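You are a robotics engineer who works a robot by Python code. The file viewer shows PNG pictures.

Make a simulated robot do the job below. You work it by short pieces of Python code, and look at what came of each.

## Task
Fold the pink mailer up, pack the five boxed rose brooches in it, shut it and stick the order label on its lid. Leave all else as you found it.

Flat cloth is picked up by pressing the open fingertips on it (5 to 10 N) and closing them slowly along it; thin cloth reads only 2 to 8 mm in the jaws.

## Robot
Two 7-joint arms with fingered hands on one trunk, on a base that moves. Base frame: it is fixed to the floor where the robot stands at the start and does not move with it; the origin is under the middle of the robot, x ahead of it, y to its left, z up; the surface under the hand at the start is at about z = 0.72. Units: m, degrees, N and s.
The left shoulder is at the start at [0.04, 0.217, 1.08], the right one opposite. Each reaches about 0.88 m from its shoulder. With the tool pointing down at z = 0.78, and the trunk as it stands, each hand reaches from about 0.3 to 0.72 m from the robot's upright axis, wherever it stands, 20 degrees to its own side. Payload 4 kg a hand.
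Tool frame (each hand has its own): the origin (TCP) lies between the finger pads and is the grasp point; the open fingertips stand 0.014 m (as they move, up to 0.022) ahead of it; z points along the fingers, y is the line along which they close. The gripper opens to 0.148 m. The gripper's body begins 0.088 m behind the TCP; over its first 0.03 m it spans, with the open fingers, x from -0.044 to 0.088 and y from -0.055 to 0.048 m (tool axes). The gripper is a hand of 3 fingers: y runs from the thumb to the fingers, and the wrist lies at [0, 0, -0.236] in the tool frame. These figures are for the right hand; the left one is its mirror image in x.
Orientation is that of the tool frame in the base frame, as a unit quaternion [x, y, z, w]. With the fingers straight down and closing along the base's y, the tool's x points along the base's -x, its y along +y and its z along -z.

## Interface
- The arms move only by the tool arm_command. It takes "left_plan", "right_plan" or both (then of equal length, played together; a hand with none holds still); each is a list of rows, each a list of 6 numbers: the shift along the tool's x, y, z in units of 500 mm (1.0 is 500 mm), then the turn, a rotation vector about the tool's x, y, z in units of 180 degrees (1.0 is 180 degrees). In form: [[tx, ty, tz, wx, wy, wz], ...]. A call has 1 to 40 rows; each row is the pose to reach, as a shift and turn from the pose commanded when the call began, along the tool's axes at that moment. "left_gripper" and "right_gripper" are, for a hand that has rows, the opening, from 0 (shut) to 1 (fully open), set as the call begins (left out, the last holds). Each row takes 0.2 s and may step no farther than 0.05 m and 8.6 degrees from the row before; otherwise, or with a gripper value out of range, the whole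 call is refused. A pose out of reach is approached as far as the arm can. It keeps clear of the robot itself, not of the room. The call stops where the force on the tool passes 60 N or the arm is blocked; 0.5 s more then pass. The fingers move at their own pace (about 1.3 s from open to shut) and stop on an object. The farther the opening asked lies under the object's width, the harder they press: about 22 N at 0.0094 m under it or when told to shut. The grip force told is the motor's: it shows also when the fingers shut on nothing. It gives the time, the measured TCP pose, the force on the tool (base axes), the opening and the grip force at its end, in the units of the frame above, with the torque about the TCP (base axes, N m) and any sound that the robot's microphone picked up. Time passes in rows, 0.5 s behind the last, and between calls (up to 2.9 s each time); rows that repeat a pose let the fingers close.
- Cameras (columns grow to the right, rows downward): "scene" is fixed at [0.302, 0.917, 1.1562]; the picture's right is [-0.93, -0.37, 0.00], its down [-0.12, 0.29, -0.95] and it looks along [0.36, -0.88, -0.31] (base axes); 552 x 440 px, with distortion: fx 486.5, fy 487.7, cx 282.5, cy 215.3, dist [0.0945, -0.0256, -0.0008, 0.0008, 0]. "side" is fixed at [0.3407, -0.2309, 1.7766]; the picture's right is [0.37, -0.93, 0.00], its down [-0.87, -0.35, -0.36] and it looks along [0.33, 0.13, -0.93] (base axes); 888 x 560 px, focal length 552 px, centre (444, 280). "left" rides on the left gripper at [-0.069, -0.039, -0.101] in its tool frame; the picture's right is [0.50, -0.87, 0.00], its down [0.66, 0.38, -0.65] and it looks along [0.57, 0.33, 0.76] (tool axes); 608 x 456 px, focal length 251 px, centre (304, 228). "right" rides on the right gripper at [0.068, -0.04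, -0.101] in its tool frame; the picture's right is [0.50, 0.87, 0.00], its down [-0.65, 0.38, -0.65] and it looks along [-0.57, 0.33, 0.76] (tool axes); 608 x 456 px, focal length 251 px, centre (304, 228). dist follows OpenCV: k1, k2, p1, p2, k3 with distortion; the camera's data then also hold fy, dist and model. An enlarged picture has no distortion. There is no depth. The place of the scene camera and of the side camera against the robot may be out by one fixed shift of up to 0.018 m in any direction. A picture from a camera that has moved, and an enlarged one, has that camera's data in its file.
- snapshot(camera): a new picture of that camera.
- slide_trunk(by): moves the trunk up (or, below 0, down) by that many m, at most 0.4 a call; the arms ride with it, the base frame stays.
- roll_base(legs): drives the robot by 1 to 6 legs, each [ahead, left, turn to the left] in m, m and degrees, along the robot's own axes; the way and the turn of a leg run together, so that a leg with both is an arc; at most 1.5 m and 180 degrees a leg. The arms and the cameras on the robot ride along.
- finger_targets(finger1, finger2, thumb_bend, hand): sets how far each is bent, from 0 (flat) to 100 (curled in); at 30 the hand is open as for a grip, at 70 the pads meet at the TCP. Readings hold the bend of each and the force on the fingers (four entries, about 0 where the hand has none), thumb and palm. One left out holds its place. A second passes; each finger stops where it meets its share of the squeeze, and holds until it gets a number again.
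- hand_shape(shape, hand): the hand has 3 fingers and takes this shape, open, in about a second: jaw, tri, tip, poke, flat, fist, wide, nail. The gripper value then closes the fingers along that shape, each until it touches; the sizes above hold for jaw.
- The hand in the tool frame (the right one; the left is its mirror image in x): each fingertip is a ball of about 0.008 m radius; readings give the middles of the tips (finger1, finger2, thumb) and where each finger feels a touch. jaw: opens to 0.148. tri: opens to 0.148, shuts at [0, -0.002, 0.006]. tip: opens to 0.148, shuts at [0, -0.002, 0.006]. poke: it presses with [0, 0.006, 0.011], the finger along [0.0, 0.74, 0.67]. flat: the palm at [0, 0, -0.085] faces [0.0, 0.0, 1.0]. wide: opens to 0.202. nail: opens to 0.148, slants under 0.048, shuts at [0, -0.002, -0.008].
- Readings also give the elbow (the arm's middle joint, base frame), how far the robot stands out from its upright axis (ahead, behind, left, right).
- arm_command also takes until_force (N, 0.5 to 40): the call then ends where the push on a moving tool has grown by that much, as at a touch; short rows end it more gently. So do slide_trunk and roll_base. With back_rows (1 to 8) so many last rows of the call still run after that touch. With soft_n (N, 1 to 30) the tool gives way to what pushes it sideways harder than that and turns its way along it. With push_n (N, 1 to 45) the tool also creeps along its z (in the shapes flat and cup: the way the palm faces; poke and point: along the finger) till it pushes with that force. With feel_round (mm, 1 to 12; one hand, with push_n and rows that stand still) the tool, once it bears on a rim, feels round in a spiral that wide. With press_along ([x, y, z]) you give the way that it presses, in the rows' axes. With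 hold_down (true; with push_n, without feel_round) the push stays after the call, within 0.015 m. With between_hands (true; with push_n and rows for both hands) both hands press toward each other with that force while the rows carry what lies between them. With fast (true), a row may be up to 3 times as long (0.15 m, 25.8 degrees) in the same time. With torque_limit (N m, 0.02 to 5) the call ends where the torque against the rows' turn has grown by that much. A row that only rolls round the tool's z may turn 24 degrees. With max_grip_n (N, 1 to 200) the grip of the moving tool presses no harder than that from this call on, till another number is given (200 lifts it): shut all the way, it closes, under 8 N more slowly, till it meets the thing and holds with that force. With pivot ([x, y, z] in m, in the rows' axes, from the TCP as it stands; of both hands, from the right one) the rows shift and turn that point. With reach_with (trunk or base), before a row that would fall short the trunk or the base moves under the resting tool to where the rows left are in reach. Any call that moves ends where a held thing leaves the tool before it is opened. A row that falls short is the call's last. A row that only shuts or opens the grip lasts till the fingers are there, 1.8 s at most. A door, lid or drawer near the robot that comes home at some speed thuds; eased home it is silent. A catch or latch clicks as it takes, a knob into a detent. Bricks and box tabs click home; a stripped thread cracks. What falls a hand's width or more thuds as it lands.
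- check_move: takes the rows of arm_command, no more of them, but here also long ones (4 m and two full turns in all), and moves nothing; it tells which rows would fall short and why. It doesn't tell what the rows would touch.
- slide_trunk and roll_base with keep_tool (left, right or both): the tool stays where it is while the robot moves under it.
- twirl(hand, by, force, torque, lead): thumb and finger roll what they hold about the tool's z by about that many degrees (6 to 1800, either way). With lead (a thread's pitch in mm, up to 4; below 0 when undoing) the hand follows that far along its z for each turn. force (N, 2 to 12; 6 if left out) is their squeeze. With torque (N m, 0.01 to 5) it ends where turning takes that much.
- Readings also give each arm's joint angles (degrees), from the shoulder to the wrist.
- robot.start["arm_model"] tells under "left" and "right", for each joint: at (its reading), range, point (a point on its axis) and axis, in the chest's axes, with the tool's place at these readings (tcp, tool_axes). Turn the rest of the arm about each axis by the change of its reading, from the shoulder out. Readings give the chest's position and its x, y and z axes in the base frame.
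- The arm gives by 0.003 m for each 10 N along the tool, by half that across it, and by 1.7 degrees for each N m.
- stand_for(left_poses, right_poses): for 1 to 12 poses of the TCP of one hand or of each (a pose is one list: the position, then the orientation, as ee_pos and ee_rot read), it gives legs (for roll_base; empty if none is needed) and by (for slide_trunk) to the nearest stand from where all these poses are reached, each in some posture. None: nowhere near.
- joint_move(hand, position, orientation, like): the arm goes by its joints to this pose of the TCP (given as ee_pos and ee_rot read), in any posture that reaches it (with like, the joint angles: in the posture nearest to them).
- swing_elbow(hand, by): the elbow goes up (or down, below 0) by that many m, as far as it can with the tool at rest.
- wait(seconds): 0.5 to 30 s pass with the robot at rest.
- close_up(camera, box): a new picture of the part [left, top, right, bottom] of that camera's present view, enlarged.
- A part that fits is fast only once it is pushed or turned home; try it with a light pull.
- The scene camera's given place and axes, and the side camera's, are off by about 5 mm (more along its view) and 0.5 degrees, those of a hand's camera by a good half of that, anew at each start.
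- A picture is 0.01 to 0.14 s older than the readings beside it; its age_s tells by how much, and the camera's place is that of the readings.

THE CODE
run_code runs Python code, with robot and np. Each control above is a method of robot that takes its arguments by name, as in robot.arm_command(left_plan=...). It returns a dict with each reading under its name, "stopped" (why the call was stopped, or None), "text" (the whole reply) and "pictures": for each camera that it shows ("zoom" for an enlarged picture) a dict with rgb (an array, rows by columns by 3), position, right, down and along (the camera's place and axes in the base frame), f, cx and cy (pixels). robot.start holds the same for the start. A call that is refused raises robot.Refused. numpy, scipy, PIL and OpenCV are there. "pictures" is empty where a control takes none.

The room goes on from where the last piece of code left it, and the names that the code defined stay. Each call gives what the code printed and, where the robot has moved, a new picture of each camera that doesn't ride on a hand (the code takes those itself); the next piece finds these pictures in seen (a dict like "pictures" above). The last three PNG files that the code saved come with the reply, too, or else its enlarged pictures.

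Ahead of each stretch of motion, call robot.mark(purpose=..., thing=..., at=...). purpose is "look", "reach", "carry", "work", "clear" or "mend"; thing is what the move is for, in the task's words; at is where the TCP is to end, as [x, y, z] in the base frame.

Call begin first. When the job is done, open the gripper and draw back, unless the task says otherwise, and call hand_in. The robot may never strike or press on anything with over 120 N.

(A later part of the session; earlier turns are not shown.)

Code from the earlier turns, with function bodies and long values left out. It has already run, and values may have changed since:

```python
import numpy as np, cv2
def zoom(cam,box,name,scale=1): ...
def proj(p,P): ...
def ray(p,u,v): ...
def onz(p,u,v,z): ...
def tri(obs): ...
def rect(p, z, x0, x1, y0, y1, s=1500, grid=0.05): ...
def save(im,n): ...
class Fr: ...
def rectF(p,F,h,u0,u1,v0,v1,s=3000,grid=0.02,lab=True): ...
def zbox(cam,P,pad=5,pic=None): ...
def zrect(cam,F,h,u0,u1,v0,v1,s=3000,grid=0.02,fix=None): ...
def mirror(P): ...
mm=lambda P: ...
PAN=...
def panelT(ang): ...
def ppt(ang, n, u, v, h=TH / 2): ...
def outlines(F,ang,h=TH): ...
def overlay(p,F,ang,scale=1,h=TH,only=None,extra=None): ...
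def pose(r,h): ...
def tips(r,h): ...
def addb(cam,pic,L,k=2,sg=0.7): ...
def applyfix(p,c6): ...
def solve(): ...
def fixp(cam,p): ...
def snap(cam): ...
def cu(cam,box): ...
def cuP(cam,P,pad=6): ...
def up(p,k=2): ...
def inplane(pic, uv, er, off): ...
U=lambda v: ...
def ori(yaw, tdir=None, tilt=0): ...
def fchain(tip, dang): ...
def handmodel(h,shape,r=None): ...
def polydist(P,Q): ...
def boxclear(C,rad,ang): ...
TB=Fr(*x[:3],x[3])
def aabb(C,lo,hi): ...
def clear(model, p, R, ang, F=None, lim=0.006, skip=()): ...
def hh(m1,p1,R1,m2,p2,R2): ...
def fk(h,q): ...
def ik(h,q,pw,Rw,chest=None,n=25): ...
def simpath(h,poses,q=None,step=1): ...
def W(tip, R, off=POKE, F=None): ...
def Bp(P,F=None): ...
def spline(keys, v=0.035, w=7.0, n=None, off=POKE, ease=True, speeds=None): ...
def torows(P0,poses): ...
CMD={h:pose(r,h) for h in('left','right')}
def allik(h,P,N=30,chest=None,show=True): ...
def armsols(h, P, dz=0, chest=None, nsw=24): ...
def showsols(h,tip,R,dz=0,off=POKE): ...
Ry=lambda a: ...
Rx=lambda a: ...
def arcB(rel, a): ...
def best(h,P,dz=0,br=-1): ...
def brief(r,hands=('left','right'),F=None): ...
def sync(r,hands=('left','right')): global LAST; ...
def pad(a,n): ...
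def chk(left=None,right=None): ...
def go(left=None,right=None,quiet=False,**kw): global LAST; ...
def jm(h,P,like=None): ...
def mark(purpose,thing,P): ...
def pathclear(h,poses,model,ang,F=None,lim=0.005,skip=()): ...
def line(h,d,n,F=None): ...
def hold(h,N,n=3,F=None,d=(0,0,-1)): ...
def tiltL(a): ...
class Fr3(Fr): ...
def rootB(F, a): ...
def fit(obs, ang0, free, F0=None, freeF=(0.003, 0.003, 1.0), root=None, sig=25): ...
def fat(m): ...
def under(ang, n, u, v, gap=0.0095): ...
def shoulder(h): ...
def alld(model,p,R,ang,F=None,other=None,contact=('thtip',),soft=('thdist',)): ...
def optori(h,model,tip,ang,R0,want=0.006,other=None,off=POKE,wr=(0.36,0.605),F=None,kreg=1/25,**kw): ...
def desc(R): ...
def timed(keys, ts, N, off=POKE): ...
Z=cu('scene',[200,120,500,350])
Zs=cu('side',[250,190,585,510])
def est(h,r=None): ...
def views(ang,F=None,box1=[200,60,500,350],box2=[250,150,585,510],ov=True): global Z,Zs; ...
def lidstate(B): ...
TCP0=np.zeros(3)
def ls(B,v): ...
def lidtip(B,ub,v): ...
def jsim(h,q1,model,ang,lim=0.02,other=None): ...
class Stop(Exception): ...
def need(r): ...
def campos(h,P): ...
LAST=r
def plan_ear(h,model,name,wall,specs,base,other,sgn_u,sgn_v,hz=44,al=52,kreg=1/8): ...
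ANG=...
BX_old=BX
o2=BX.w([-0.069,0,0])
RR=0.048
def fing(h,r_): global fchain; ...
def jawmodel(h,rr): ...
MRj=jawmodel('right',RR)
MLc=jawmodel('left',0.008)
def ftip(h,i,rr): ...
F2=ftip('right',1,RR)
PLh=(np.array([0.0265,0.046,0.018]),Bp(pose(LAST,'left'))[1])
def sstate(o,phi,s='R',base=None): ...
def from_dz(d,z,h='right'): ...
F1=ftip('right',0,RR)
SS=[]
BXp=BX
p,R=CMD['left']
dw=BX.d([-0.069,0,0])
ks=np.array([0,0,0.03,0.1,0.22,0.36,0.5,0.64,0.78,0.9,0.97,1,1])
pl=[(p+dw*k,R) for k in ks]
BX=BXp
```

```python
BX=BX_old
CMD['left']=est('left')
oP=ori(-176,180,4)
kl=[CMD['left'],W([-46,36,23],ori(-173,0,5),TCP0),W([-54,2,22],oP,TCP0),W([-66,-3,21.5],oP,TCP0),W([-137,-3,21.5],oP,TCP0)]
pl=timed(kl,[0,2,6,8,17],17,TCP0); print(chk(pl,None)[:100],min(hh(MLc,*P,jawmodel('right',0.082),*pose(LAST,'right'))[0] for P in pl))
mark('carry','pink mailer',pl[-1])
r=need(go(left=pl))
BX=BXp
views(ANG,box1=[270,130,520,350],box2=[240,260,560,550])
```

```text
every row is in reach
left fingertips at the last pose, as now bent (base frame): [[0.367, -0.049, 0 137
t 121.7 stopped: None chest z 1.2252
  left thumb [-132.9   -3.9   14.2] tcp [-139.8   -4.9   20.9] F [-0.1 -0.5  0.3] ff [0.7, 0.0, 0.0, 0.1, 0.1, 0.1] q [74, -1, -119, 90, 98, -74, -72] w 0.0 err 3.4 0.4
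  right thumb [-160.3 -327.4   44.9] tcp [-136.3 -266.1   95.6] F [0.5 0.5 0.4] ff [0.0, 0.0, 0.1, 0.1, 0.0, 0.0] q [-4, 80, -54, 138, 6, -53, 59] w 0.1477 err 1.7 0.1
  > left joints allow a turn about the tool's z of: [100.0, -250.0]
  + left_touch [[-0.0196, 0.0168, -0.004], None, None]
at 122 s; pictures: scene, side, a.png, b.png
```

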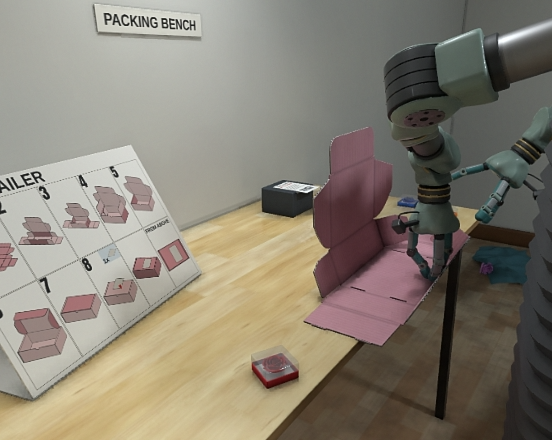

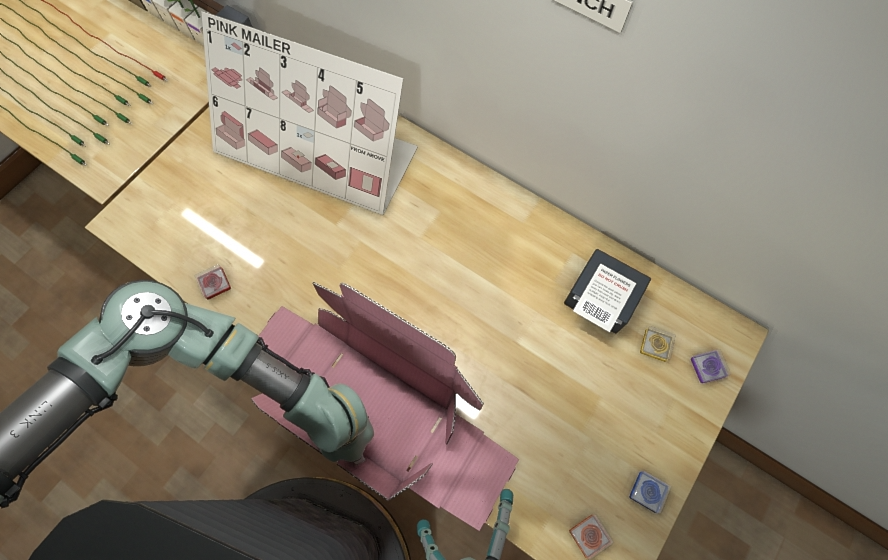

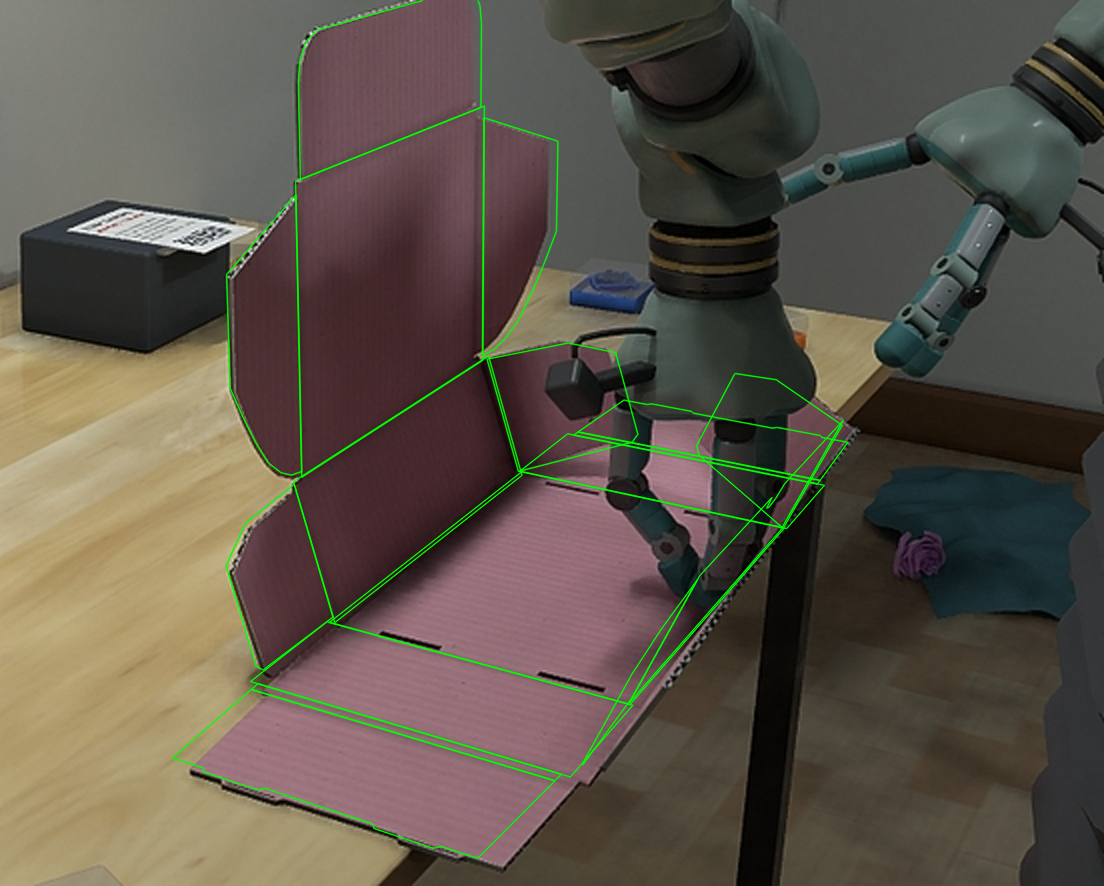

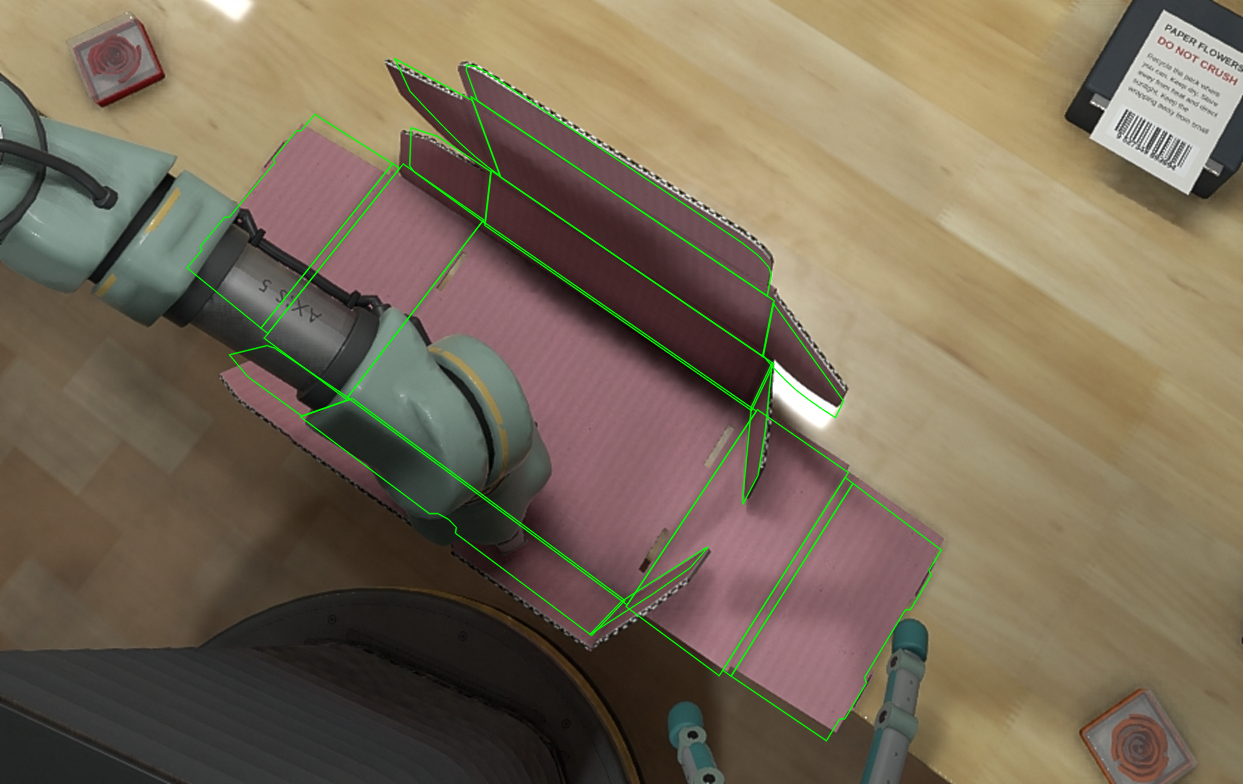

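```python
ob=[(Z,2,'iL',70.5,273.8,3,191,770),(Z,2,'iL',-70.5,273.8,3,502,865),(Z,2,'eBL',132.7,188.3,3,232,572),(Z,2,'lid',298.5,108.7,3,298,182),(Z,2,'fL',268.7,174,3,232,277),(Z,2,'base',40,113.5,3,410,640),(Z,2,'base',-40,113.5,3,571,681),
 (Zs,1.4,'iR',70.5,-273.8,3,943,541),(Zs,1.4,'iR',-70.5,-273.8,3,833,733),(Zs,1.4,'iL',70.5,273.8,3,304,124),(Zs,1.4,'F',-150.6,-117,1.5,591,648),(Zs,1.4,'eFR',-83,-188.3,1.5,708,550),(Zs,1.4,'eBR',83,-188.3,1.5,748,502),(Zs,1.4,'fR',268.7,-174,1.5,846,392)]
BX,ANG,_=fit(ob,dict(ANG,F=62),['B','lid','fR','F','eFR','eBR'],sig=15,freeF=(0.008,0.008,3))
print(BX.a,TB.l(BX.o),[BX.l(TB.w([-0.1145,v,0])).round(4) for v in(-0.26,0.26)])
ANG['F']=67
oLb=ori(-160,-90,4); PLb=W([12,54,18],oLb,TCP0); PLh=Bp(PLb)
CMD['left']=est('left'); CMD['right']=est('right')
kl=[CMD['left'],W([-40,15,30],ori(-170),TCP0),W([8,51,30],oLb,TCP0),W([12,54,24],oLb,TCP0)]
pl=timed(kl,[0,4,10,13],15,TCP0)
SS=[]
for o,phi,uu,vv,d,z in ((0,0,-62,-259,(53,-32,55),(0.70,-0.20,-0.64)),(15,4,-61,-260,(56,-32,52),(0.70,0.0,-0.66)),(32,4,-58,-260,(62,-33,44),(0.66,0.27,-0.66)),(50,4,-54,-261,(69,-34,31),(0.55,0.52,-0.64)),(66,4,-50,-261,(77,-26,14),(0.33,0.65,-0.68)),(80,4,-47,-262,(82,-11,3),(0.13,0.66,-0.73)),(93,8,-45,-262,(83,0,0),(0.0,0.62,-0.78))):
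    a=sstate(o,phi); tip=under(a,'iR',uu,vv); R=from_dz(d,z); P=W(tip,R,F1); SS.append((o,phi,tip,R,P))
    print(o,phi,tip.round(),desc(R),clear(MRj,*Bp(P),a,lim=0.006,skip=('f1tip',)),hh(MRj,*Bp(P),MLc,*PLh)[0])
R0_=SS[0][3]
kr=[CMD['right'],W([-108,-250,25],R0_,F1),W([-90,-256,-16],R0_,F1),W([-62,-259,-18],R0_,F1)]
pr=timed(kr,[0,7,11,15],15,F1)
print(pathclear('right',pr[4:],MRj,ANG)); print(chk(pl,pr))
ps=spline([kr[-1]]+[s_[4] for s_ in SS[1:]],v=0.016,off=F1); print(len(ps),chk(None,pr+ps)[:300])
```

```text
shift [-2.1  0.1  0. ] turn 1.61 {'B': 69.7, 'lid': 16.9, 'fR': 17.5, 'F': 64.1, 'eFR': 66.3, 'eBR': 61.8, 'eFL': -2.5, 'eBL': -1.3} res mm [-0.6, -1.6, 0.3, -0.4, 1.8, -0.2, -0.1, 1.0, 0.3, 0.6, 0.5, -0.4, -0.1, -0.4, -0.1, -0.0, 0.3, 1.0, 0.1, -0.5, -0.8, -0.2, 0.2, -0.1, 0.1, -0.8, -0.6, -0.7]
-10.910469688808448 [-0.07189755  0.00308413  0.        ] [array([-0.0515, -0.2615,  0.    ]), array([-0.0338,  0.2582,  0.    ])]
0 0 [ -62. -259.  -10.] [63, -14, 43] {'iR:f1dist': -7.4, 'iR:f1mid': -2.7, 'table:f1dist': 4.9, 'table:thtip': 2.6} 256
15 4 [ -61. -258.   32.] [68, 2, 43] {'iR:f1dist': -7.4, 'iR:f1mid': -2.3} 262
32 4 [ -58. -243.   70.] [72, 24, 46] {'iR:f1dist': -7.0, 'iR:f1mid': -5.1} 246
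50 4 [ -54. -216.  106.] [73, 44, 50] {'iR:f1dist': -1.3, 'iR:f1mid': -0.4} 224
66 4 [ -50. -184.  128.] [76, 62, 47] {'iR:f1dist': 1.2} 193
80 4 [ -47. -151.  141.] [83, 80, 43] {'iR:f1dist': 2.4} 162
93 8 [ -45. -114.  144.] [90, 90, 38] {'iR:f2dist': 3.5, 'iR:f1dist': 3.5, 'iR:f2tip': -0.0} 121
{'iR:f1dist': (-0.8, 10), 'iR:f1mid': (-0.7, 10), 'table:f1tip': (1.0, 10), 'table:thtip': (0.0, 10), 'table:f1dist': (4.9, 10), 'table:thdist': (4.1, 10)}
every row is in reach
left fingertips at the last pose, as now bent (base frame): [[0.454, -0.009, 0.736], [0.455, -0.019, 0.738], [0.464, -0.013, 0.736]]
right fingertips at the last pose, as now bent (base frame): [[0.315, -0.281, 0.685], [0.394, -0.353, 0.78], [0.285, -0.417, 0.714]]
19 every row is in reach
right fingertips at the last pose, as now bent (base frame): [[0.34, -0.152, 0.875], [0.48, -0.18, 0.875], [0.391, -0.261, 0.798]]
at 122 s; pictures: scene, side
```

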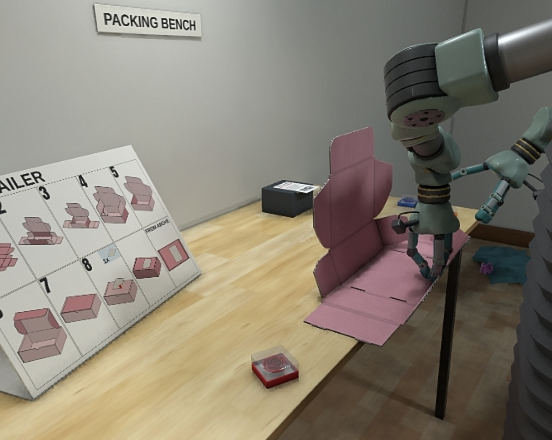

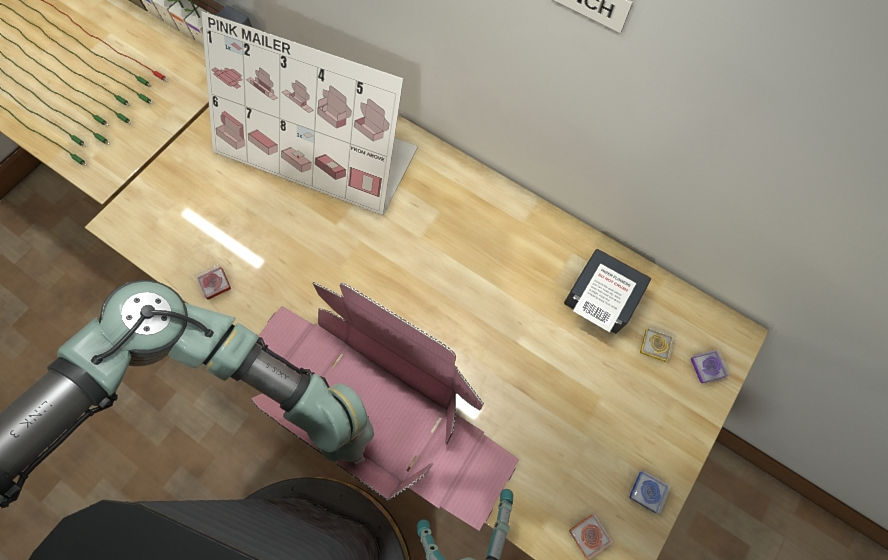

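```python
R0_=from_dz((52,-34,55),(0.70,-0.30,-0.62))
kr=[CMD['right'],W([-108,-250,25],R0_,F1),W([-92,-256,-14],R0_,F1),W([-67,-259,-16],R0_,F1)]
pr=timed(kr,[0,7,11,15],15,F1)
print(pathclear('right',pr[4:],MRj,ANG,lim=0.008)); t_=chk(pl,pr); print(t_[:80])
assert t_.startswith('every')
mark('reach','pink mailer right side wall',pr[-1])
r=need(go(pl,pr,right_gripper=0.54))
mark('work','pink mailer base',PLb)
r=go(left=line('left',[0,0,-12],6),until_force=5,quiet=True)
r=hold('left',20,n=4)
print((BX.l(tips(r,'right'))*1000).round(1),r['right_fingertips'])
views(ANG,box1=[300,130,540,350],box2=[330,360,560,560]); Zr=snap('right'); save(overlay(Zr,BX,ANG,2),'c.png')
```

```text
{'iR:f1dist': (-0.5, 10), 'iR:f1tip': (6.4, 9), 'iR:f1mid': (1.8, 10), 'table:f1tip': (6.0, 10)}
every row is in reach
left fingertips at the last pose, as now bent (base frame)
t 125.5 stopped: None chest z 1.2271
  left thumb [19.5 57.5 17.5] tcp [13.2 55.4 22.6] F [ 0.6 -0.1  0.1] ff [0.0, 0.0, 0.0, 0.0, 0.0, 0.2] q [74, 8, -115, 81, 97, -68, -72] w 0.0 err 2.3 0.3
  right thumb [ -74.6 -340.4    5.7] tcp [ -56.3 -297.    14. ] F [-0.6  0.3  0.3] ff [0.0, 0.0, 0.0, 0.0, 0.1, 0.0] q [2, 54, -60, 126, 18, -105, 55] w 0.0793 err 1.5 0.4
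  > left joints allow a turn about the tool's z of: [100.0, -250.0]
  > right joints allow a turn about the tool's z of: [200.0, -280.0]
t 128.0 stopped: None chest z 1.2267
  left thumb [18.8 58.1 13.1] tcp [12.5 56.  18.1] F [-3.5  3.5 20.1] ff [0.0, 0.0, 0.1, 0.0, 0.0, 0.0] q [74, 7, -115, 80, 97, -68, -73] w 0.0 err 0.0 0.0
  right thumb [ -74.7 -339.6    7.2] tcp [ -56.4 -296.2   15.5] F [-0.1  0.8 -0.3] ff [0.0, 0.0, 0.1, 0.0, 0.0, 0.0] q [2, 54, -60, 126, 18, -105, 55] w 0.0793 err 2.1 0.3
  > left joints allow a turn about the tool's z of: [90.0, -250.0]
  + left_mean force [-1.17, 1.85, 13.32]
  + left_still pressing with 20
  + right_mean force [-0.03, 0.06, -0.19]
[[ -67.  -259.4  -14.3]
 [ -15.  -292.9   40.4]
 [ -74.7 -339.6    7.2]] [[0.0414, 0.0244, 0.0064], [-0.0412, 0.0247, 0.0064], [-0.0008, -0.0475, 0.0057]]
at 128 s; pictures: scene, side, a.png, b.png, c.png
```

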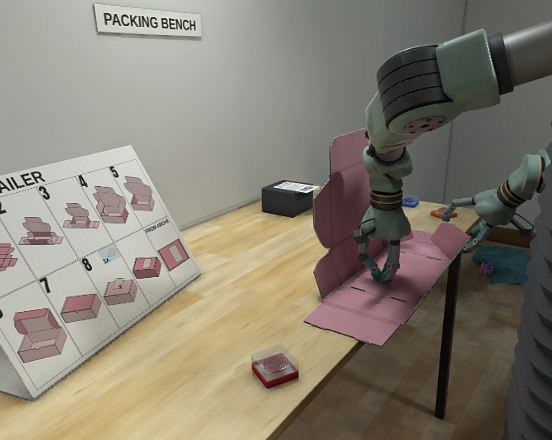

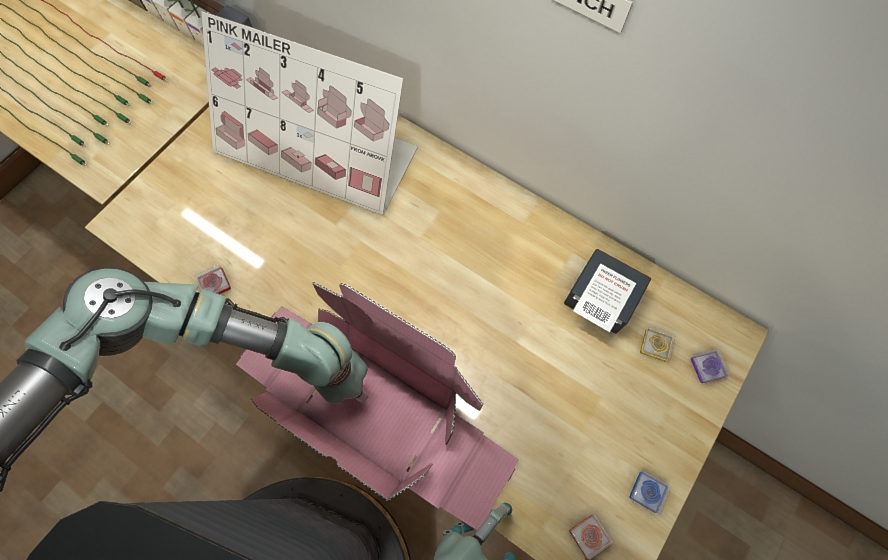

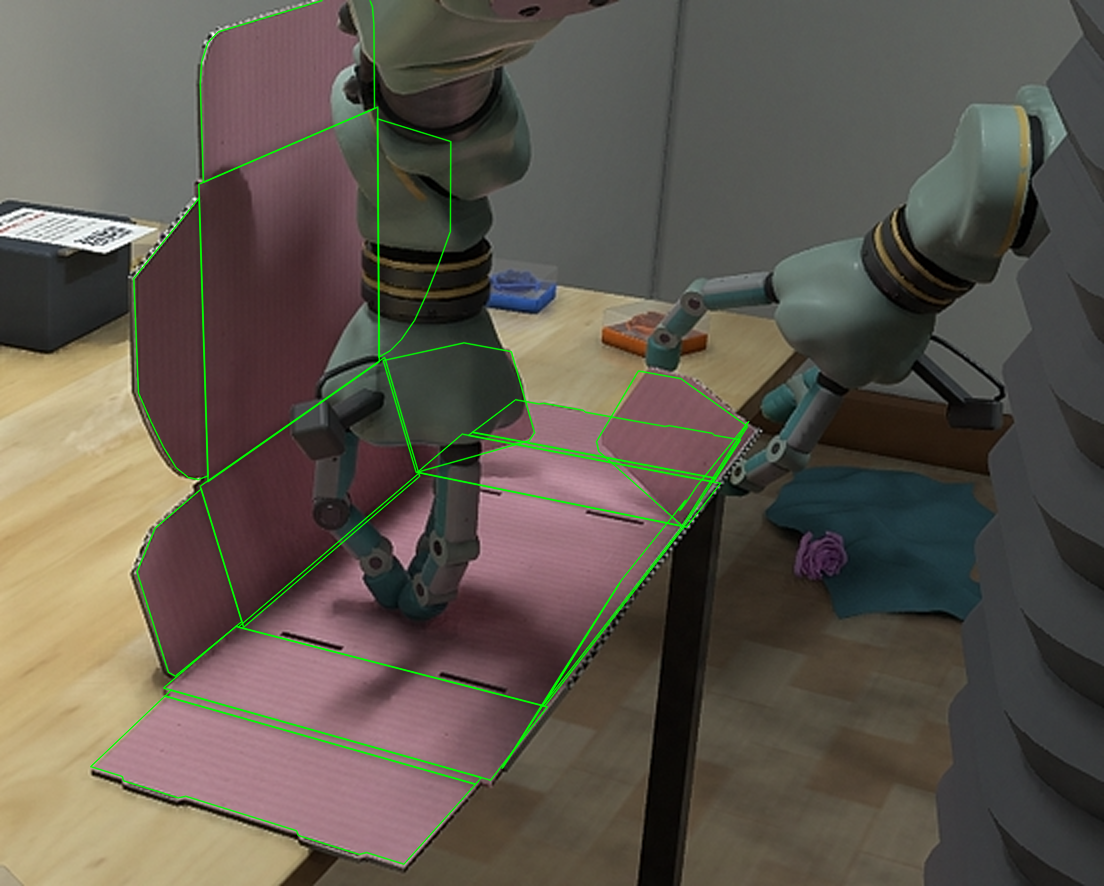

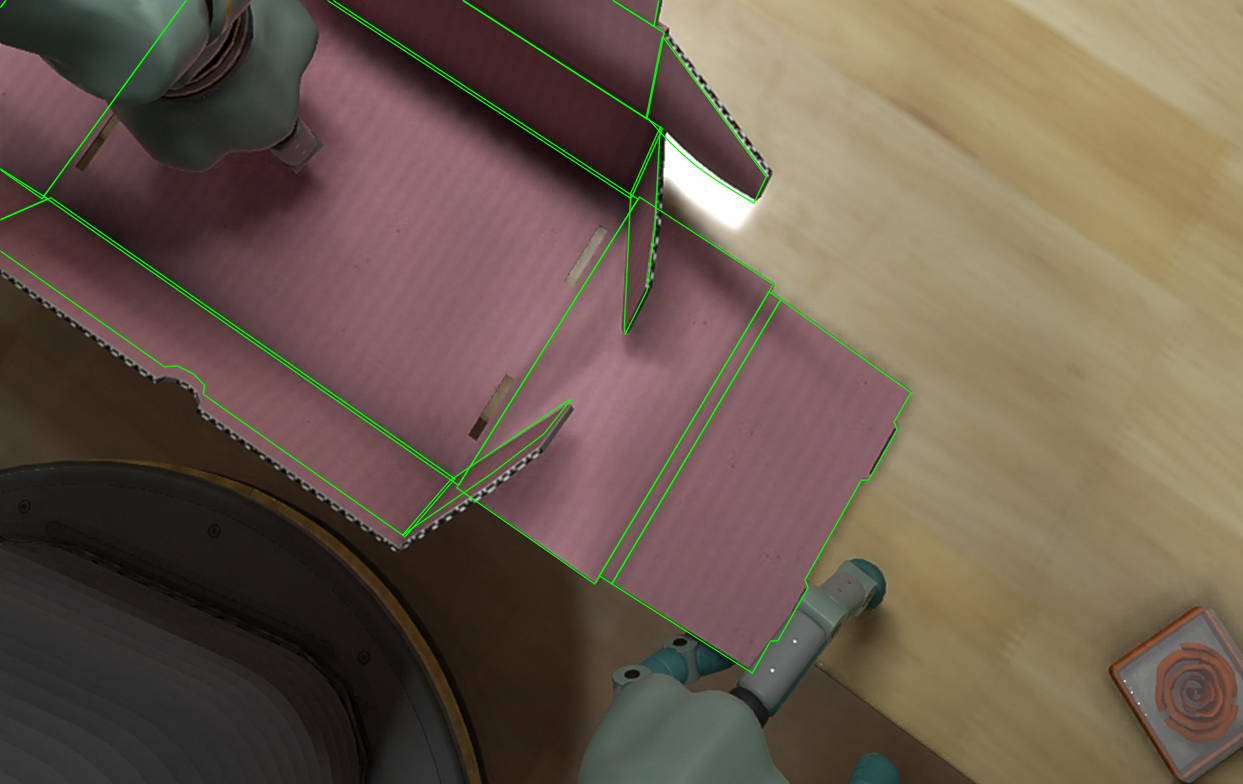

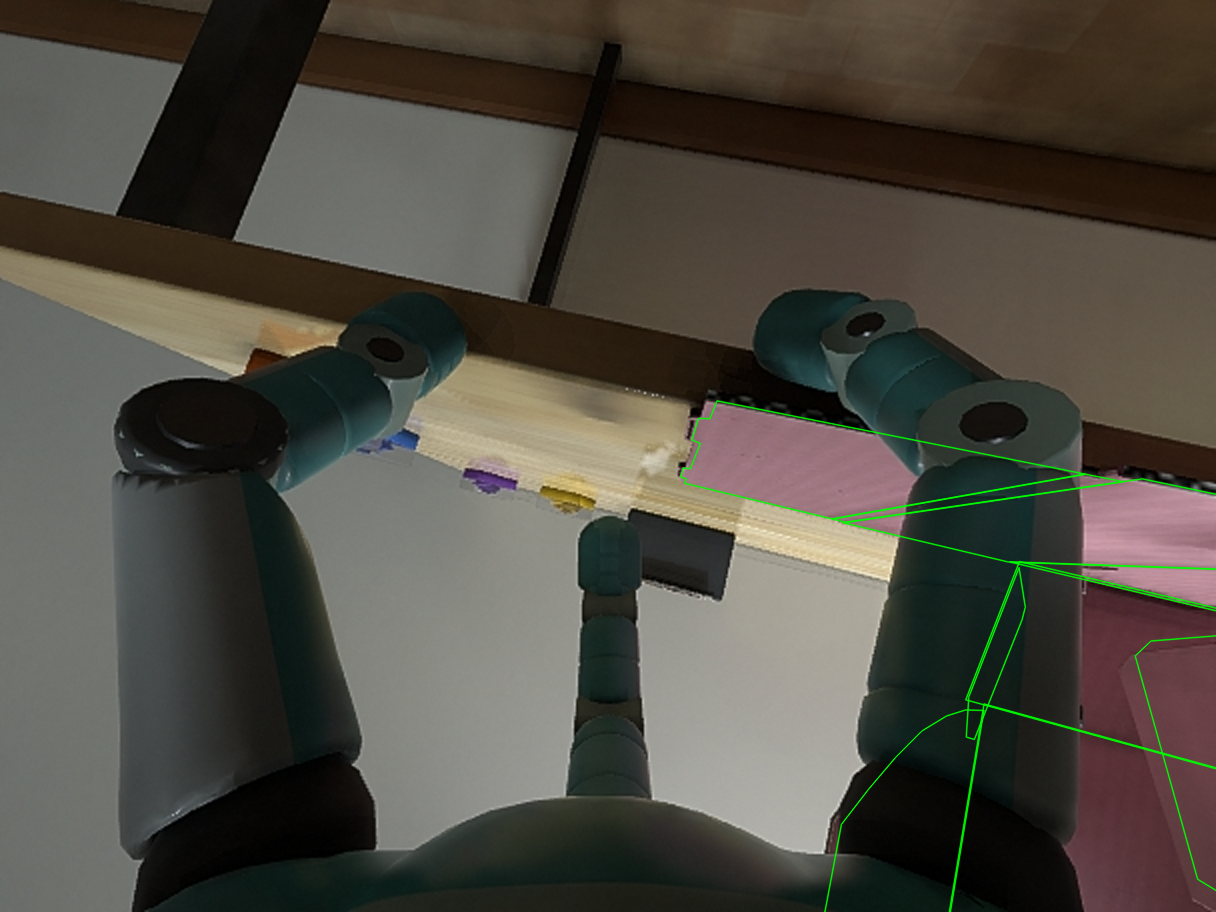

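```python
ANG['F']=62
CMD['right']=est('right')
k0=W([-63,-259,4],from_dz((54,-33,54),(0.70,-0.20,-0.64)),F1)
ps=spline([CMD['right'],k0]+[s_[4] for s_ in SS[1:5]],v=0.016,off=F1); print(len(ps),chk(None,ps)[:100])
mark('work','pink mailer right side wall',ps[-1])
r=need(go(right=ps)); print((BX.l(tips(r,'right'))*1000).round(1))
views(sstate(66,4),box1=[320,130,520,330],box2=[340,340,560,540]); Zl=snap('left'); save(overlay(Zl,BX,sstate(66,4),2),'c.png')
```

```text
13 every row is in reach
right fingertips at the last pose, as now bent (base frame): [[0.351, -0.238, 
t 131.9 stopped: None chest z 1.2278
  left thumb [19.1 58.1 13.1] tcp [12.8 56.  18.1] F [-3.6  1.3 20.3] ff [0.0, 0.0, 0.0, 0.1, 0.0, 0.1] q [74, 7, -115, 80, 97, -68, -73] w 0.0 err 0.3 0.0
  right thumb [ -16.5 -248.5   83.3] tcp [ -14.6 -219.1  121. ] F [ 0.5 -2.2 -0.3] ff [1.2, 0.0, 0.1, 0.1, 0.1, 0.1] q [53, 80, -98, 122, 55, -11, -6] w 0.0794 err 2.5 0.4
  > right joints allow a turn about the tool's z of: [190.0, -270.0]
  + left_still pressing with 20
  + right_touch [[0.0443, 0.0312, 0.0092], None, None]
[[ -49.8 -185.4  127.2]
 [  28.5 -210.7  141.6]
 [ -16.5 -248.5   83.3]]
at 132 s; pictures: scene, side, a.png, b.png, c.png
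```

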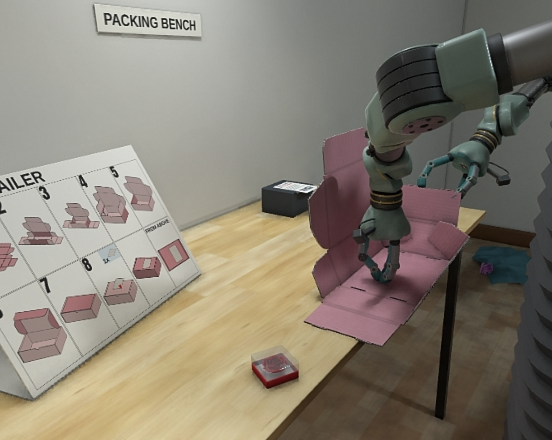

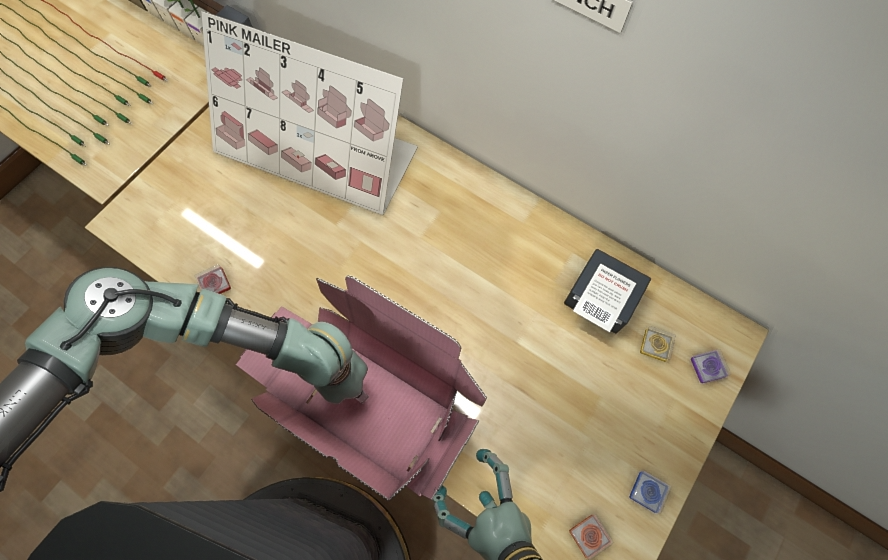

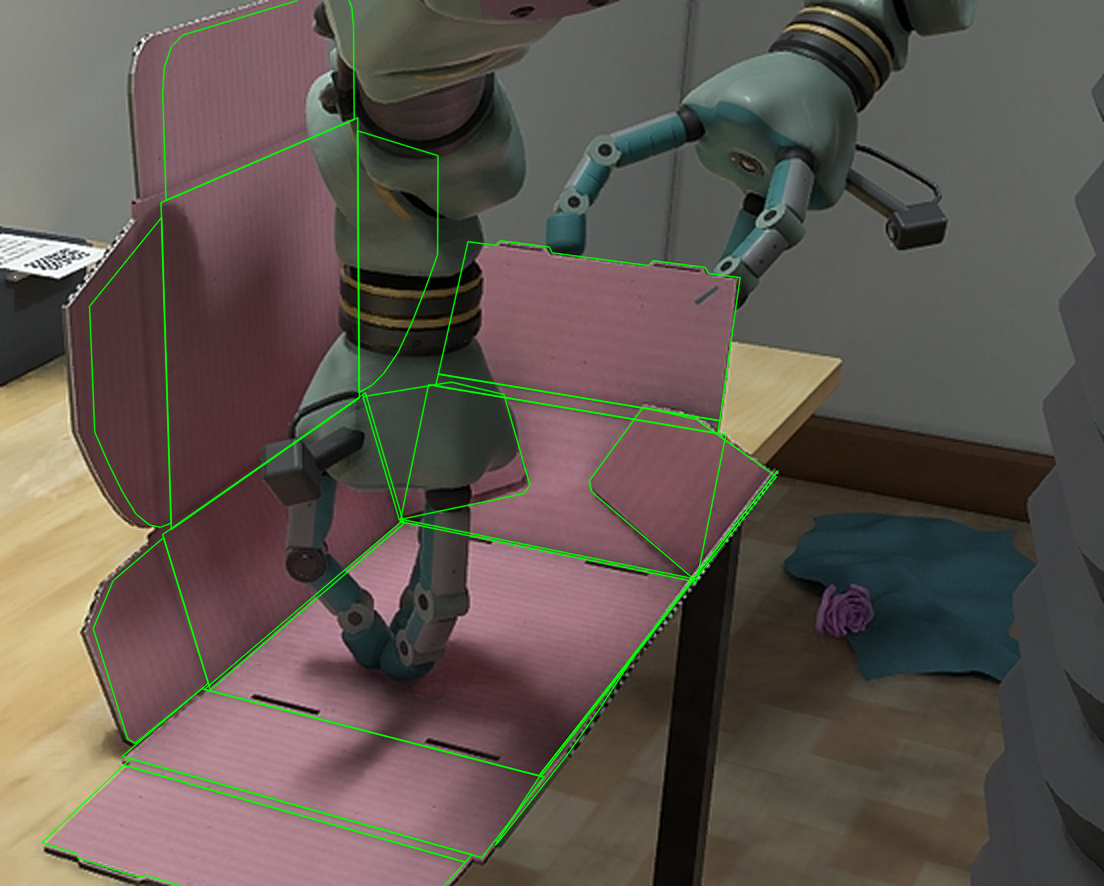

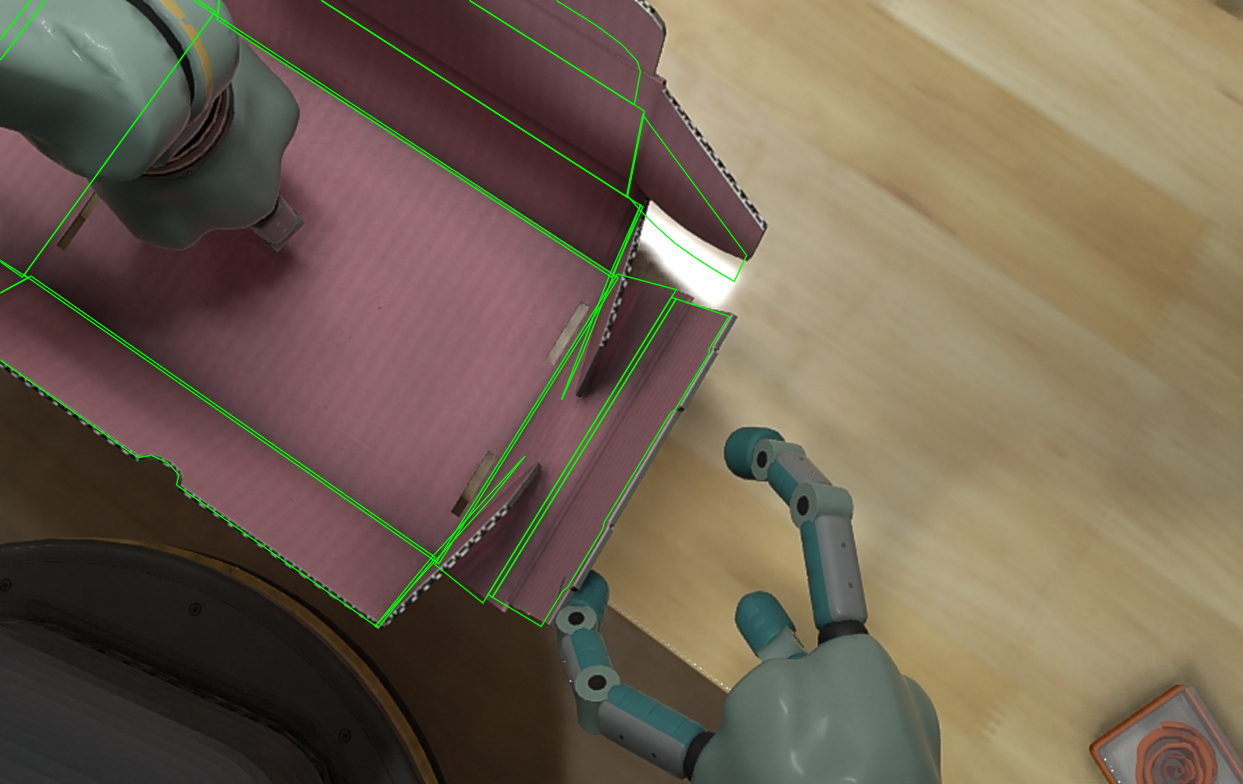

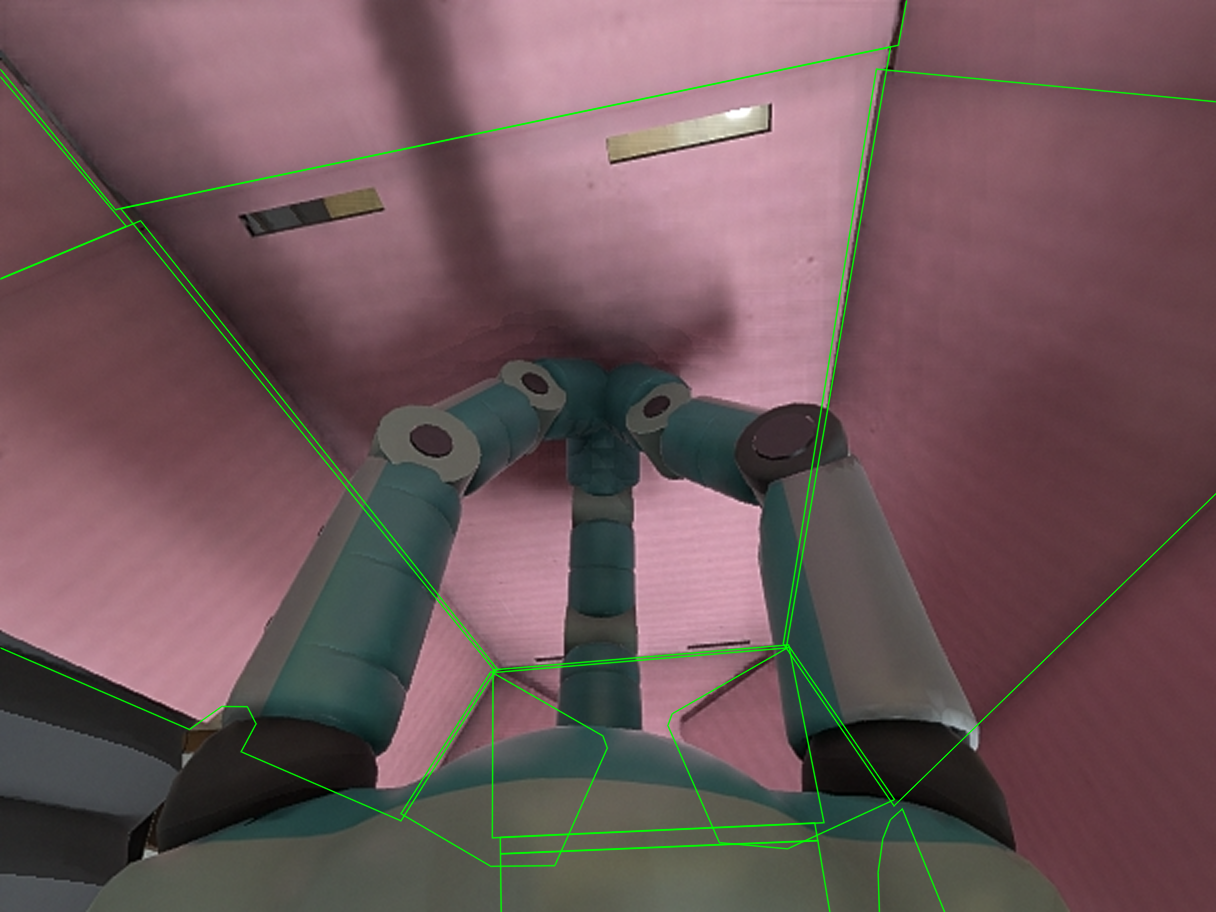

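```python
FM=np.array([0,RR/2,0.006])
def rstate(o,phi,s='R',base=None):
    a=dict(base or ANG); a['o'+s]=o; a['s'+s]=np.interp(phi,[0,90,180],[0,35,90]); a['i'+s]=phi-a['s'+s]
    a['eF'+s]=a['eB'+s]=90+max(0,o-90)*2.5; return a
ANG['B']=66
RO=[]
for o,phi,lev,t in ((94,25,59,34),(94,45,57,28),(92,68,55,20),(91,90,53,12),(90,112,54,6),(90,125,56,2)):
    a=rstate(o,phi); tip=under(a,'iR',-3,-201.5-lev); P=W(tip,ori(90,90,t),FM); RO.append((o,phi,tip,P))
    print(o,phi,tip.round(),clear(MRj,*Bp(P),a,lim=0.008,skip=('f1tip','f2tip','f1dist','f2dist')),hh(MRj,*Bp(P),MLc,*Bp(pose(LAST,'left'))))
CMD['right']=est('right')
ps=spline([CMD['right'],SS[5][4],SS[6][4],RO[0][3],RO[1][3]],v=0.012,off=FM); print(len(ps),chk(None,ps+[a[3] for a in RO[2:]])[:300])
```

```text
94 25 [ -3. -94. 140.] {} (102, 'f2tip', 'palm')
94 45 [ -3. -77. 128.] {} (83, 'f2tip', 'palm')
92 68 [ -3. -66. 111.] {} (73, 'f2tip', 'palm')
91 90 [ -3. -62.  92.] {'oR:thdist': 5.5, 'oR:thtip': 2.4, 'sR:thdist': 5.5, 'sR:thtip': 2.7} (71, 'f2tip', 'f2prox')
90 112 [ -3. -61.  71.] {'oR:thdist': 3.2, 'oR:thtip': 1.6, 'sR:thdist': 6.0} (66, 'f2tip', 'f2prox')
90 125 [ -3. -62.  57.] {'oR:thdist': 4.7, 'oR:thtip': 3.4} (50, 'wrist', 'wrist')
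13 every row is in reach
right fingertips at the last pose, as now bent (base frame): [[0.377, -0.118, 0.776], [0.459, -0.134, 0.776], [0.405, -0.197, 0.774]]
at 132 s; pictures: scene, side
```

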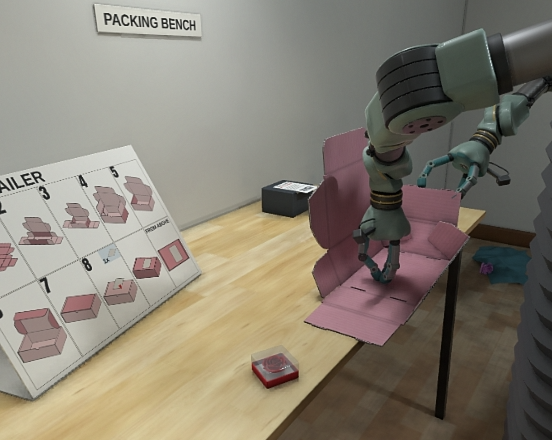

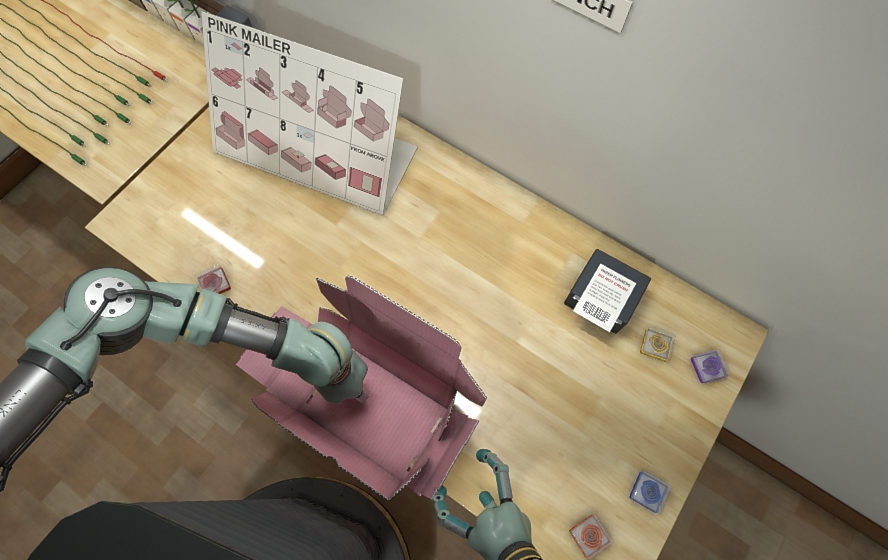

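```python
print(len(ps), ANG)
print(PAN)
views(ANG)
```

```text
13 {'B': 66, 'lid': np.float64(16.87777771898481), 'fR': np.float64(17.49530911638202), 'F': 62, 'eFR': np.float64(66.30753272576929), 'eBR': np.float64(61.7852154825712), 'eFL': np.float64(-2.539764363981555), 'eBL': np.float64(-1.2514516216809357)}
{'base': (None, None, None, [(76.3, 120), (-76.3, 120), (-76.3, -120), (76.3, -120)]), 'F': ('base', (-76.3, 0), (0, 1, 0), [(-76.3, 117), (-150.6, 117), (-150.6, 10.5), (-143, 7.5), (-140.3, 0), (-143, -7.5), (-150.6, -10.5), (-150.6, -117), (-76.3, -117)]), 'B': ('base', (76.3, 0), (0, -1, 0), [(76.3, 117), (150, 117), (150, -117), (76.3, -117)]), 'lid': ('B', (150, 0), (0, -1, 0), [(150, 108.7), (298.5, 108.7), (298.5, -108.7), (150, -108.7)]), 'tuck': ('lid', (298.5, 0), (0, -1, 0), [(298.5, 104), (345, 104), (355, 102), (363, 95), (366.5, 84), (366.5, -84), (363, -95), (355, -102), (345, -104), (298.5, -104)]), 'eBL': ('B', (0, 117), (1, 0, 0), [(79.3, 117), (79.3, 184), (83, 188.3), (132.7, 188.3), (145.3, 164), (148.5, 117)]), 'eFL': ('F', (0, 117), (1, 0, 0), [(-79.3, 117), (-79.3, 184), (-83, 188.3), (-132.7, 188.3), (-145.3, 164), (-148.5, 117)]), 'oL': ('base', (0, 120), (1, 0, 0), [(77.6, 120), (77.6, 195), (-77.6, 195), (-77.6, 120)]), 'sL': ('oL', (0, 195), (1, 0, 0), [(73.6, 195), (73.4, 201.5), (-73.4, 201.5), (-73.6, 195)]), 'iL': ('sL', (0, 201.5), (1, 0, 0), [(73.4, 201.5), (70.5, 273.8), (55, 273.8), (53, 276.6), (27, 276.6), (25, 273.8), (-25, 273.8), (-27, 276.6), (-53, 276.6), (-55, 273.8), (-70.5, 273.8), (-73.4, 201.5)]), 'fL': ('lid', (0, 108.7), (1, 0, 0), [(153, 108.7), (154.5, 119), (159, 129), (168, 141), (182, 152.5), (198, 163.5), (215, 174), (268.7, 174), (292, 108.7)]), 'eBR': ('B', (0, -117), (-1, 0, 0), [(79.3, -117), (79.3,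 -184), (83, -188.3), (132.7, -188.3), (145.3, -164), (148.5, -117)]), 'eFR': ('F', (0, -117), (-1, 0, 0), [(-79.3, -117), (-79.3, -184), (-83, -188.3), (-132.7, -188.3), (-145.3, -164), (-148.5, -117)]), 'oR': ('base', (0, -120), (-1, 0, 0), [(77.6, -120), (77.6, -195), (-77.6, -195), (-77.6, -120)]), 'sR': ('oR', (0, -195), (-1, 0, 0), [(73.6, -195), (73.4, -201.5), (-73.4, -201.5), (-73.6, -195)]), 'iR': ('sR', (0, -201.5), (-1, 0, 0), [(73.4, -201.5), (70.5, -273.8), (55, -273.8), (53, -276.6), (27, -276.6), (25, -273.8), (-25, -273.8), (-27, -276.6), (-53, -276.6), (-55, -273.8), (-70.5, -273.8), (-73.4, -201.5)]), 'fR': ('lid', (0, -108.7), (-1, 0, 0), [(153, -108.7), (154.5, -119), (159, -129), (168, -141), (182, -152.5), (198, -163.5), (215, -174), (268.7, -174), (292, -108.7)])}
at 132 s; pictures: a.png, b.png
```

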